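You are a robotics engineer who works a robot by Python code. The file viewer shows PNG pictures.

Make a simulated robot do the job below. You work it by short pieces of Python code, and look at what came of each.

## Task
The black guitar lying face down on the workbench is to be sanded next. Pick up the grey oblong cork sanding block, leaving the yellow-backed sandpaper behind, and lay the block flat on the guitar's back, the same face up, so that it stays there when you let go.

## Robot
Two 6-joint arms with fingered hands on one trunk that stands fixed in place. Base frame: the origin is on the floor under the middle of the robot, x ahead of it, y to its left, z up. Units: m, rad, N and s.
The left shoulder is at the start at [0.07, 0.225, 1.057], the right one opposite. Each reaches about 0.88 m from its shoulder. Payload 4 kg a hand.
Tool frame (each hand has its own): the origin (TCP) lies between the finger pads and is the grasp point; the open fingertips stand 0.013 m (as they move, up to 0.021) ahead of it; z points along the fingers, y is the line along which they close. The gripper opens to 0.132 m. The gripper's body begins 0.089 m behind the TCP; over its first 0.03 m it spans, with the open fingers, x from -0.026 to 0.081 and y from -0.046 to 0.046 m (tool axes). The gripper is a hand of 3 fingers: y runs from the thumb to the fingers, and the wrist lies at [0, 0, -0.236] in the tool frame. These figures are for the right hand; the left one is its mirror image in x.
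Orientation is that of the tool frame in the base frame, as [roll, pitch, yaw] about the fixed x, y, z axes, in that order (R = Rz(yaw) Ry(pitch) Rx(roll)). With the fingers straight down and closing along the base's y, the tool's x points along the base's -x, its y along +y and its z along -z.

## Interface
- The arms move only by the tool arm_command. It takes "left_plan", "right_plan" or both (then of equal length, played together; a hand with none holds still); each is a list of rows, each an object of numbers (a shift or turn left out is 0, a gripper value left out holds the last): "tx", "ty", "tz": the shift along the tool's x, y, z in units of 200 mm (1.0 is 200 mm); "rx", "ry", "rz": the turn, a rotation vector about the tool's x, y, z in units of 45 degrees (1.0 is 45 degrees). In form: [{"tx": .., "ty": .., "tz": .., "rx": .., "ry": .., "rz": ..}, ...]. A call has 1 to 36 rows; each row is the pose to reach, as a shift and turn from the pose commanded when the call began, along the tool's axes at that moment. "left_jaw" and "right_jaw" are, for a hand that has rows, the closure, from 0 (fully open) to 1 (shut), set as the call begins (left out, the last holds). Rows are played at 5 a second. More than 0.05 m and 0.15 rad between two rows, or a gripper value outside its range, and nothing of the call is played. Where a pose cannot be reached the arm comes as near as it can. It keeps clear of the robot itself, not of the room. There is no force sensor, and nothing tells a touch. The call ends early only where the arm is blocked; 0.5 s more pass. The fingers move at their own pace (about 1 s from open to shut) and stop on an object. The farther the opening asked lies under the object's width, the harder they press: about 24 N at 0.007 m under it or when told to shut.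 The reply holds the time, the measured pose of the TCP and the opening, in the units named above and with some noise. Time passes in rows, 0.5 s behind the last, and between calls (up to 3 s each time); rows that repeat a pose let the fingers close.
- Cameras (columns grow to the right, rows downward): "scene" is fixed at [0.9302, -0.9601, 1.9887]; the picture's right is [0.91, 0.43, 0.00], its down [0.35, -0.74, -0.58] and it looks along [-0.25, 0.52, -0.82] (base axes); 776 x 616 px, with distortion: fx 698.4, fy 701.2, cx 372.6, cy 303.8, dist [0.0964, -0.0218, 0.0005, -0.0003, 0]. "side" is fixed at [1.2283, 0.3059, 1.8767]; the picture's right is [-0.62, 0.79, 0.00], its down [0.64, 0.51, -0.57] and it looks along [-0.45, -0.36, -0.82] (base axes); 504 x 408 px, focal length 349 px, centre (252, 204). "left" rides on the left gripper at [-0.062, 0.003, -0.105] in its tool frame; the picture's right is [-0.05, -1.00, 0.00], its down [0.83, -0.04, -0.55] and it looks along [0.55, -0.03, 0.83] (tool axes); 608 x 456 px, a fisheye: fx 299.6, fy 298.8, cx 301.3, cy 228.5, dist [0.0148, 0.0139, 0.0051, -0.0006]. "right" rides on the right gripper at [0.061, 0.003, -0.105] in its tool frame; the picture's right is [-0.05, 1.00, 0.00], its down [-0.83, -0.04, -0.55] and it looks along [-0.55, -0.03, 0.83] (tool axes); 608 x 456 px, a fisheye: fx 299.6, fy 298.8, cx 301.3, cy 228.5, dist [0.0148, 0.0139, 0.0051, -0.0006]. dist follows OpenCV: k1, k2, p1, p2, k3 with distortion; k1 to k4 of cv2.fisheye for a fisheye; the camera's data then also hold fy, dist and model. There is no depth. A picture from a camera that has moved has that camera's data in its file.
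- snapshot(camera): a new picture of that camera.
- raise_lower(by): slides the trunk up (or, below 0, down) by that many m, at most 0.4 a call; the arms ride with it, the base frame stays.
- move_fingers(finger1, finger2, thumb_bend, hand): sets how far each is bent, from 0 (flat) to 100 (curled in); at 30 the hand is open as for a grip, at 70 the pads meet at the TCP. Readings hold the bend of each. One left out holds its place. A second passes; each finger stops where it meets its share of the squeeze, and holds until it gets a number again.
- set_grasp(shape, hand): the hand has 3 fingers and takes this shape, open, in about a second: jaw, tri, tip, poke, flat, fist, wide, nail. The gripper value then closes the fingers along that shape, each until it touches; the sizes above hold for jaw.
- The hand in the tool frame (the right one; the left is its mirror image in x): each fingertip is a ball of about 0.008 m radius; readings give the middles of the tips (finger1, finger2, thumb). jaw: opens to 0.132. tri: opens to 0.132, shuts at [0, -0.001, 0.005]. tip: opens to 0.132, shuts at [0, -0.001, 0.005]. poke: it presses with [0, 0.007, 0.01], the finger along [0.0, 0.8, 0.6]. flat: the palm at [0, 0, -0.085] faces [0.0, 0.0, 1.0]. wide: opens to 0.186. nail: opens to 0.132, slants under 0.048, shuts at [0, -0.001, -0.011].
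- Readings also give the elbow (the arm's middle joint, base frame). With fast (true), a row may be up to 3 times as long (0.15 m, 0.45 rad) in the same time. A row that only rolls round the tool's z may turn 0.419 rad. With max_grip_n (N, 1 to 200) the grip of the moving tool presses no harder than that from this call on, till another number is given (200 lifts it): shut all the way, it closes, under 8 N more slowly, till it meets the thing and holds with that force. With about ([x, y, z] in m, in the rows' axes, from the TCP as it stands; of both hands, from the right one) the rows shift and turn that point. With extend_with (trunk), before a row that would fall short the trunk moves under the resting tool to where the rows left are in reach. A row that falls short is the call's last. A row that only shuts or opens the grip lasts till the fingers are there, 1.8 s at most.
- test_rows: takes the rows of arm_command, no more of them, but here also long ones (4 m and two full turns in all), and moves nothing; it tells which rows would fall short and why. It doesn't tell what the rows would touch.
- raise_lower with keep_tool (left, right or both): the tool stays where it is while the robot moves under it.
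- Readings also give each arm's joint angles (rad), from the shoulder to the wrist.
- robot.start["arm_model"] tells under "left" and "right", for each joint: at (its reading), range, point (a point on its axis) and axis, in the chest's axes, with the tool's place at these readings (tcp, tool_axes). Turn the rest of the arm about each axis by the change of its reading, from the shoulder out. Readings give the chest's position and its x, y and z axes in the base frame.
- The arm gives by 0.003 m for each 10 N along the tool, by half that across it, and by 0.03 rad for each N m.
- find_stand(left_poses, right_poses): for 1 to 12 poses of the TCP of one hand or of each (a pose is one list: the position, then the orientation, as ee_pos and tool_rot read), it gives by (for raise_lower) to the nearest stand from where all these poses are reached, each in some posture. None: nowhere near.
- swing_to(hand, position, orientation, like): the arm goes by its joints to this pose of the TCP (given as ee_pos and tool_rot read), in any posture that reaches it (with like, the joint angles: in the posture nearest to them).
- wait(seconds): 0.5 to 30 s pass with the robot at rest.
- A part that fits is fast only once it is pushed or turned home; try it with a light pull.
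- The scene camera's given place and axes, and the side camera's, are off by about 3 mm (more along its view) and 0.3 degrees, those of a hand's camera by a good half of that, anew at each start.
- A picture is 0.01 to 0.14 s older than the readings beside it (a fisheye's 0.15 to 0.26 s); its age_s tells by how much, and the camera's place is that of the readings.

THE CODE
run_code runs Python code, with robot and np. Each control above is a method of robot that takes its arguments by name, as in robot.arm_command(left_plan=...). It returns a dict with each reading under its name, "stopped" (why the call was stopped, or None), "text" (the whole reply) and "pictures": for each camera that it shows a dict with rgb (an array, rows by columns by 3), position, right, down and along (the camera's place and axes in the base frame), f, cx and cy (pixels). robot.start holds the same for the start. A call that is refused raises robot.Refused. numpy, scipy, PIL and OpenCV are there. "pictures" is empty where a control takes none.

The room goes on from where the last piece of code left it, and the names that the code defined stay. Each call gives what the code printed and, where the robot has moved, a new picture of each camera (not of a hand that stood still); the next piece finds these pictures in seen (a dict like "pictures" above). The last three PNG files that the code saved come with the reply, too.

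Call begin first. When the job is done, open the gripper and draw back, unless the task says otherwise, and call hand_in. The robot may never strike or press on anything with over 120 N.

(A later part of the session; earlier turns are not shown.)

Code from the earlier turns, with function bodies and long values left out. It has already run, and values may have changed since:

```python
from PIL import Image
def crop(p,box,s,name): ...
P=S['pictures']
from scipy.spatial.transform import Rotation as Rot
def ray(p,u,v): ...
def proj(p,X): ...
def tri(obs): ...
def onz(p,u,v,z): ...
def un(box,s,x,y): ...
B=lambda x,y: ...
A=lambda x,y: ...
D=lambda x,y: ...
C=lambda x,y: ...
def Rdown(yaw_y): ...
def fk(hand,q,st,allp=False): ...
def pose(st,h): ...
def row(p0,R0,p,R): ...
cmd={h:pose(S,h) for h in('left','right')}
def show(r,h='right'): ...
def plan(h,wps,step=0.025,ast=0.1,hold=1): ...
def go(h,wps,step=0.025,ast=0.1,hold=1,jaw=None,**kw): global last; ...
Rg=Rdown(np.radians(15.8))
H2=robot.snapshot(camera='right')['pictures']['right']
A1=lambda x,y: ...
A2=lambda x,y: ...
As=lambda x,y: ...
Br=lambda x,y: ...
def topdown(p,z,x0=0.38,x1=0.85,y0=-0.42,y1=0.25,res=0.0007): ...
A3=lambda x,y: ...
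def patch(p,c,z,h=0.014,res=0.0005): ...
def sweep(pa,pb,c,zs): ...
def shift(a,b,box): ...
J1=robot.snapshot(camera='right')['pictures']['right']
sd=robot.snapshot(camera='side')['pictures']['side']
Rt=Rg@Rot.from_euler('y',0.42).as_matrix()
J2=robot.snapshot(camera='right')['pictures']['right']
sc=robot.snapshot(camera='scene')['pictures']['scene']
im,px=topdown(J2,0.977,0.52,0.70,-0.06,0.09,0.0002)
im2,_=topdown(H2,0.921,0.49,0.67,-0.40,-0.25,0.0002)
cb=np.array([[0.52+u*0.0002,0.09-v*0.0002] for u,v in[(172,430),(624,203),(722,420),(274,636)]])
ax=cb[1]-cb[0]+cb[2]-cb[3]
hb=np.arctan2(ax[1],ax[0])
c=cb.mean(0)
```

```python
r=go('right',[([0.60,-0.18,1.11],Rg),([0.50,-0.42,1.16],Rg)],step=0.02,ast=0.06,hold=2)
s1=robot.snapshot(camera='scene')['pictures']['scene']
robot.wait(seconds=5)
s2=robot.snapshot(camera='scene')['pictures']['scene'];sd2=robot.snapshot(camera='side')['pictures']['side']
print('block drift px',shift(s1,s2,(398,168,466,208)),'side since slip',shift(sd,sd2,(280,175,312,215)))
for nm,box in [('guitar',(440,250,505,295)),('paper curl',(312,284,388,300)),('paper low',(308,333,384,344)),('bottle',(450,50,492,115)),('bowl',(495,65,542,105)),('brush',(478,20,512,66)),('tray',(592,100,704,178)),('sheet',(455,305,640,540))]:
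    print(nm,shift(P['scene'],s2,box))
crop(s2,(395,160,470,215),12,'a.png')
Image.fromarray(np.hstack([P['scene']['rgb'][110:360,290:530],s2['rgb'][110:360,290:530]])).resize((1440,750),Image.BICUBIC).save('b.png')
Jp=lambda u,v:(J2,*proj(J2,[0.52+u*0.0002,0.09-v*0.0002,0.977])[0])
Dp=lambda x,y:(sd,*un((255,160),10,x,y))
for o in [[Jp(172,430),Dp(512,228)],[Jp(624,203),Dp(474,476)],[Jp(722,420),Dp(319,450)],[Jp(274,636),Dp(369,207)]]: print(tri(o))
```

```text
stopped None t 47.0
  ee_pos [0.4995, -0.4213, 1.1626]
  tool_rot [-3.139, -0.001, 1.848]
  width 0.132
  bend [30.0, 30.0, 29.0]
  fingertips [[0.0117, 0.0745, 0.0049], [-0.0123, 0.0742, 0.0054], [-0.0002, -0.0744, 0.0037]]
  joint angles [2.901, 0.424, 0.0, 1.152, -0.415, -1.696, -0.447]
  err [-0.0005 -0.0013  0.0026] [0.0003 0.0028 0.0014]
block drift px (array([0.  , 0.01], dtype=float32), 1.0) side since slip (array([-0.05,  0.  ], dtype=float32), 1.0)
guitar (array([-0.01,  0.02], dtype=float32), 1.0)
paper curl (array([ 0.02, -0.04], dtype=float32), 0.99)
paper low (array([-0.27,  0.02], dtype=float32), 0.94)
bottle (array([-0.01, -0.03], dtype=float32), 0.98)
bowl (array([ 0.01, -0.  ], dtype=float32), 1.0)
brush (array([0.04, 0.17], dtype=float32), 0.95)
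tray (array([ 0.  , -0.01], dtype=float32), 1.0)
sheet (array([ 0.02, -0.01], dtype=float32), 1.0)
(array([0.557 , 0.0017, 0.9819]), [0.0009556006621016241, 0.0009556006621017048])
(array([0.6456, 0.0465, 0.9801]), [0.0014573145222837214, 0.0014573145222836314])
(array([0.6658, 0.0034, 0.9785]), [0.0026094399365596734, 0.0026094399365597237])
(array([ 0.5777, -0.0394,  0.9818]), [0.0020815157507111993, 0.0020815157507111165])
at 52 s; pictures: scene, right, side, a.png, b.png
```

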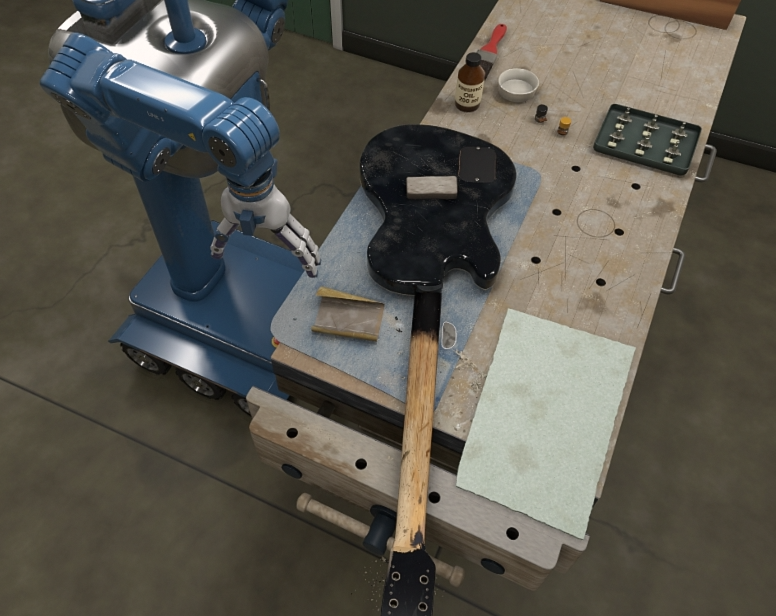

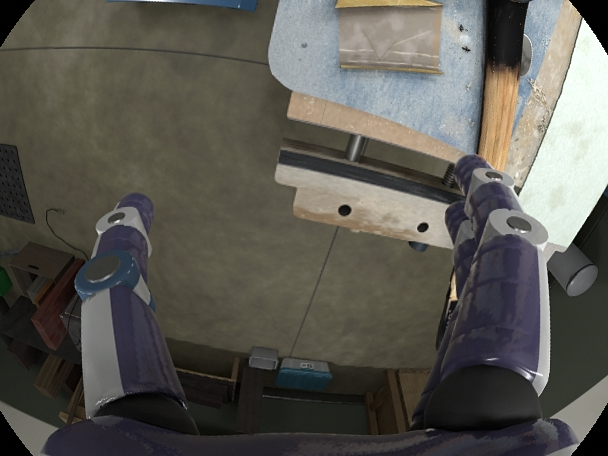

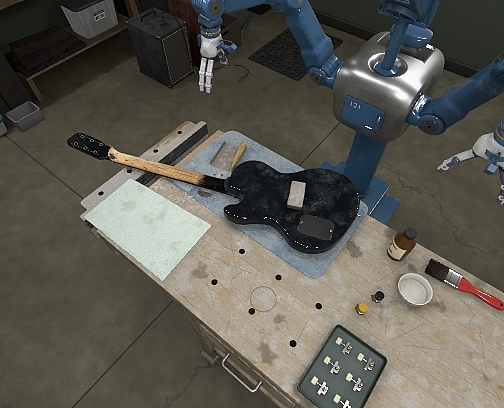

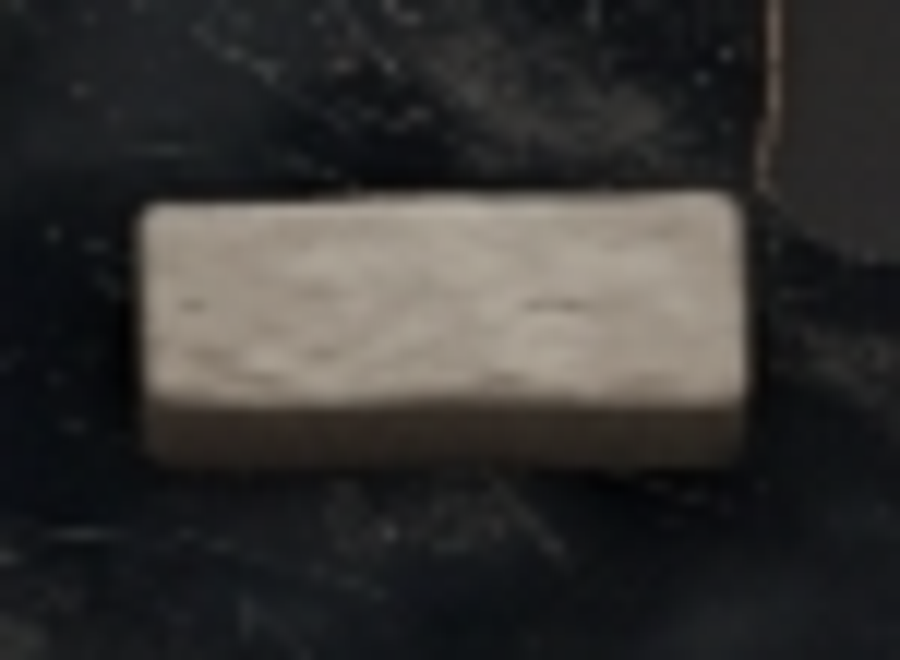

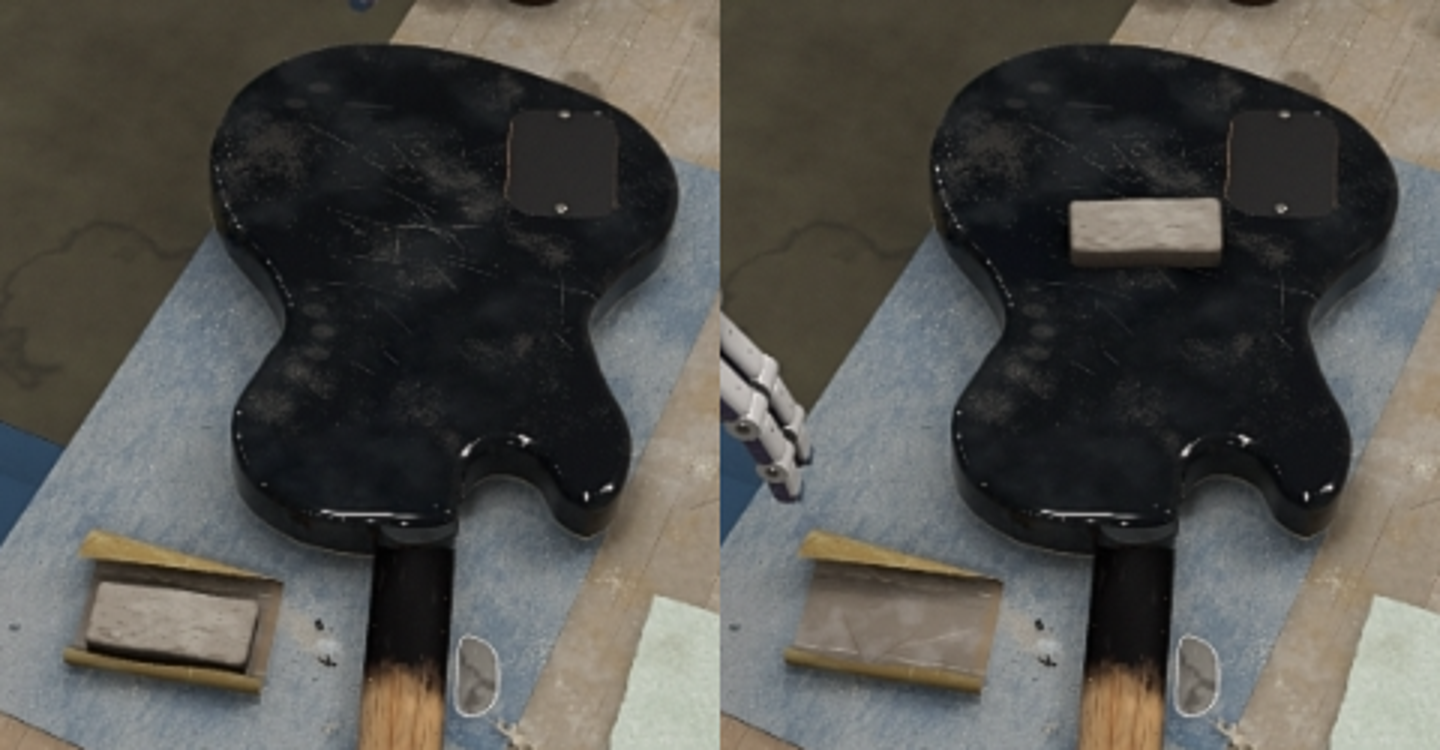

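Request:
hand_in()

```text
Handed in.
```

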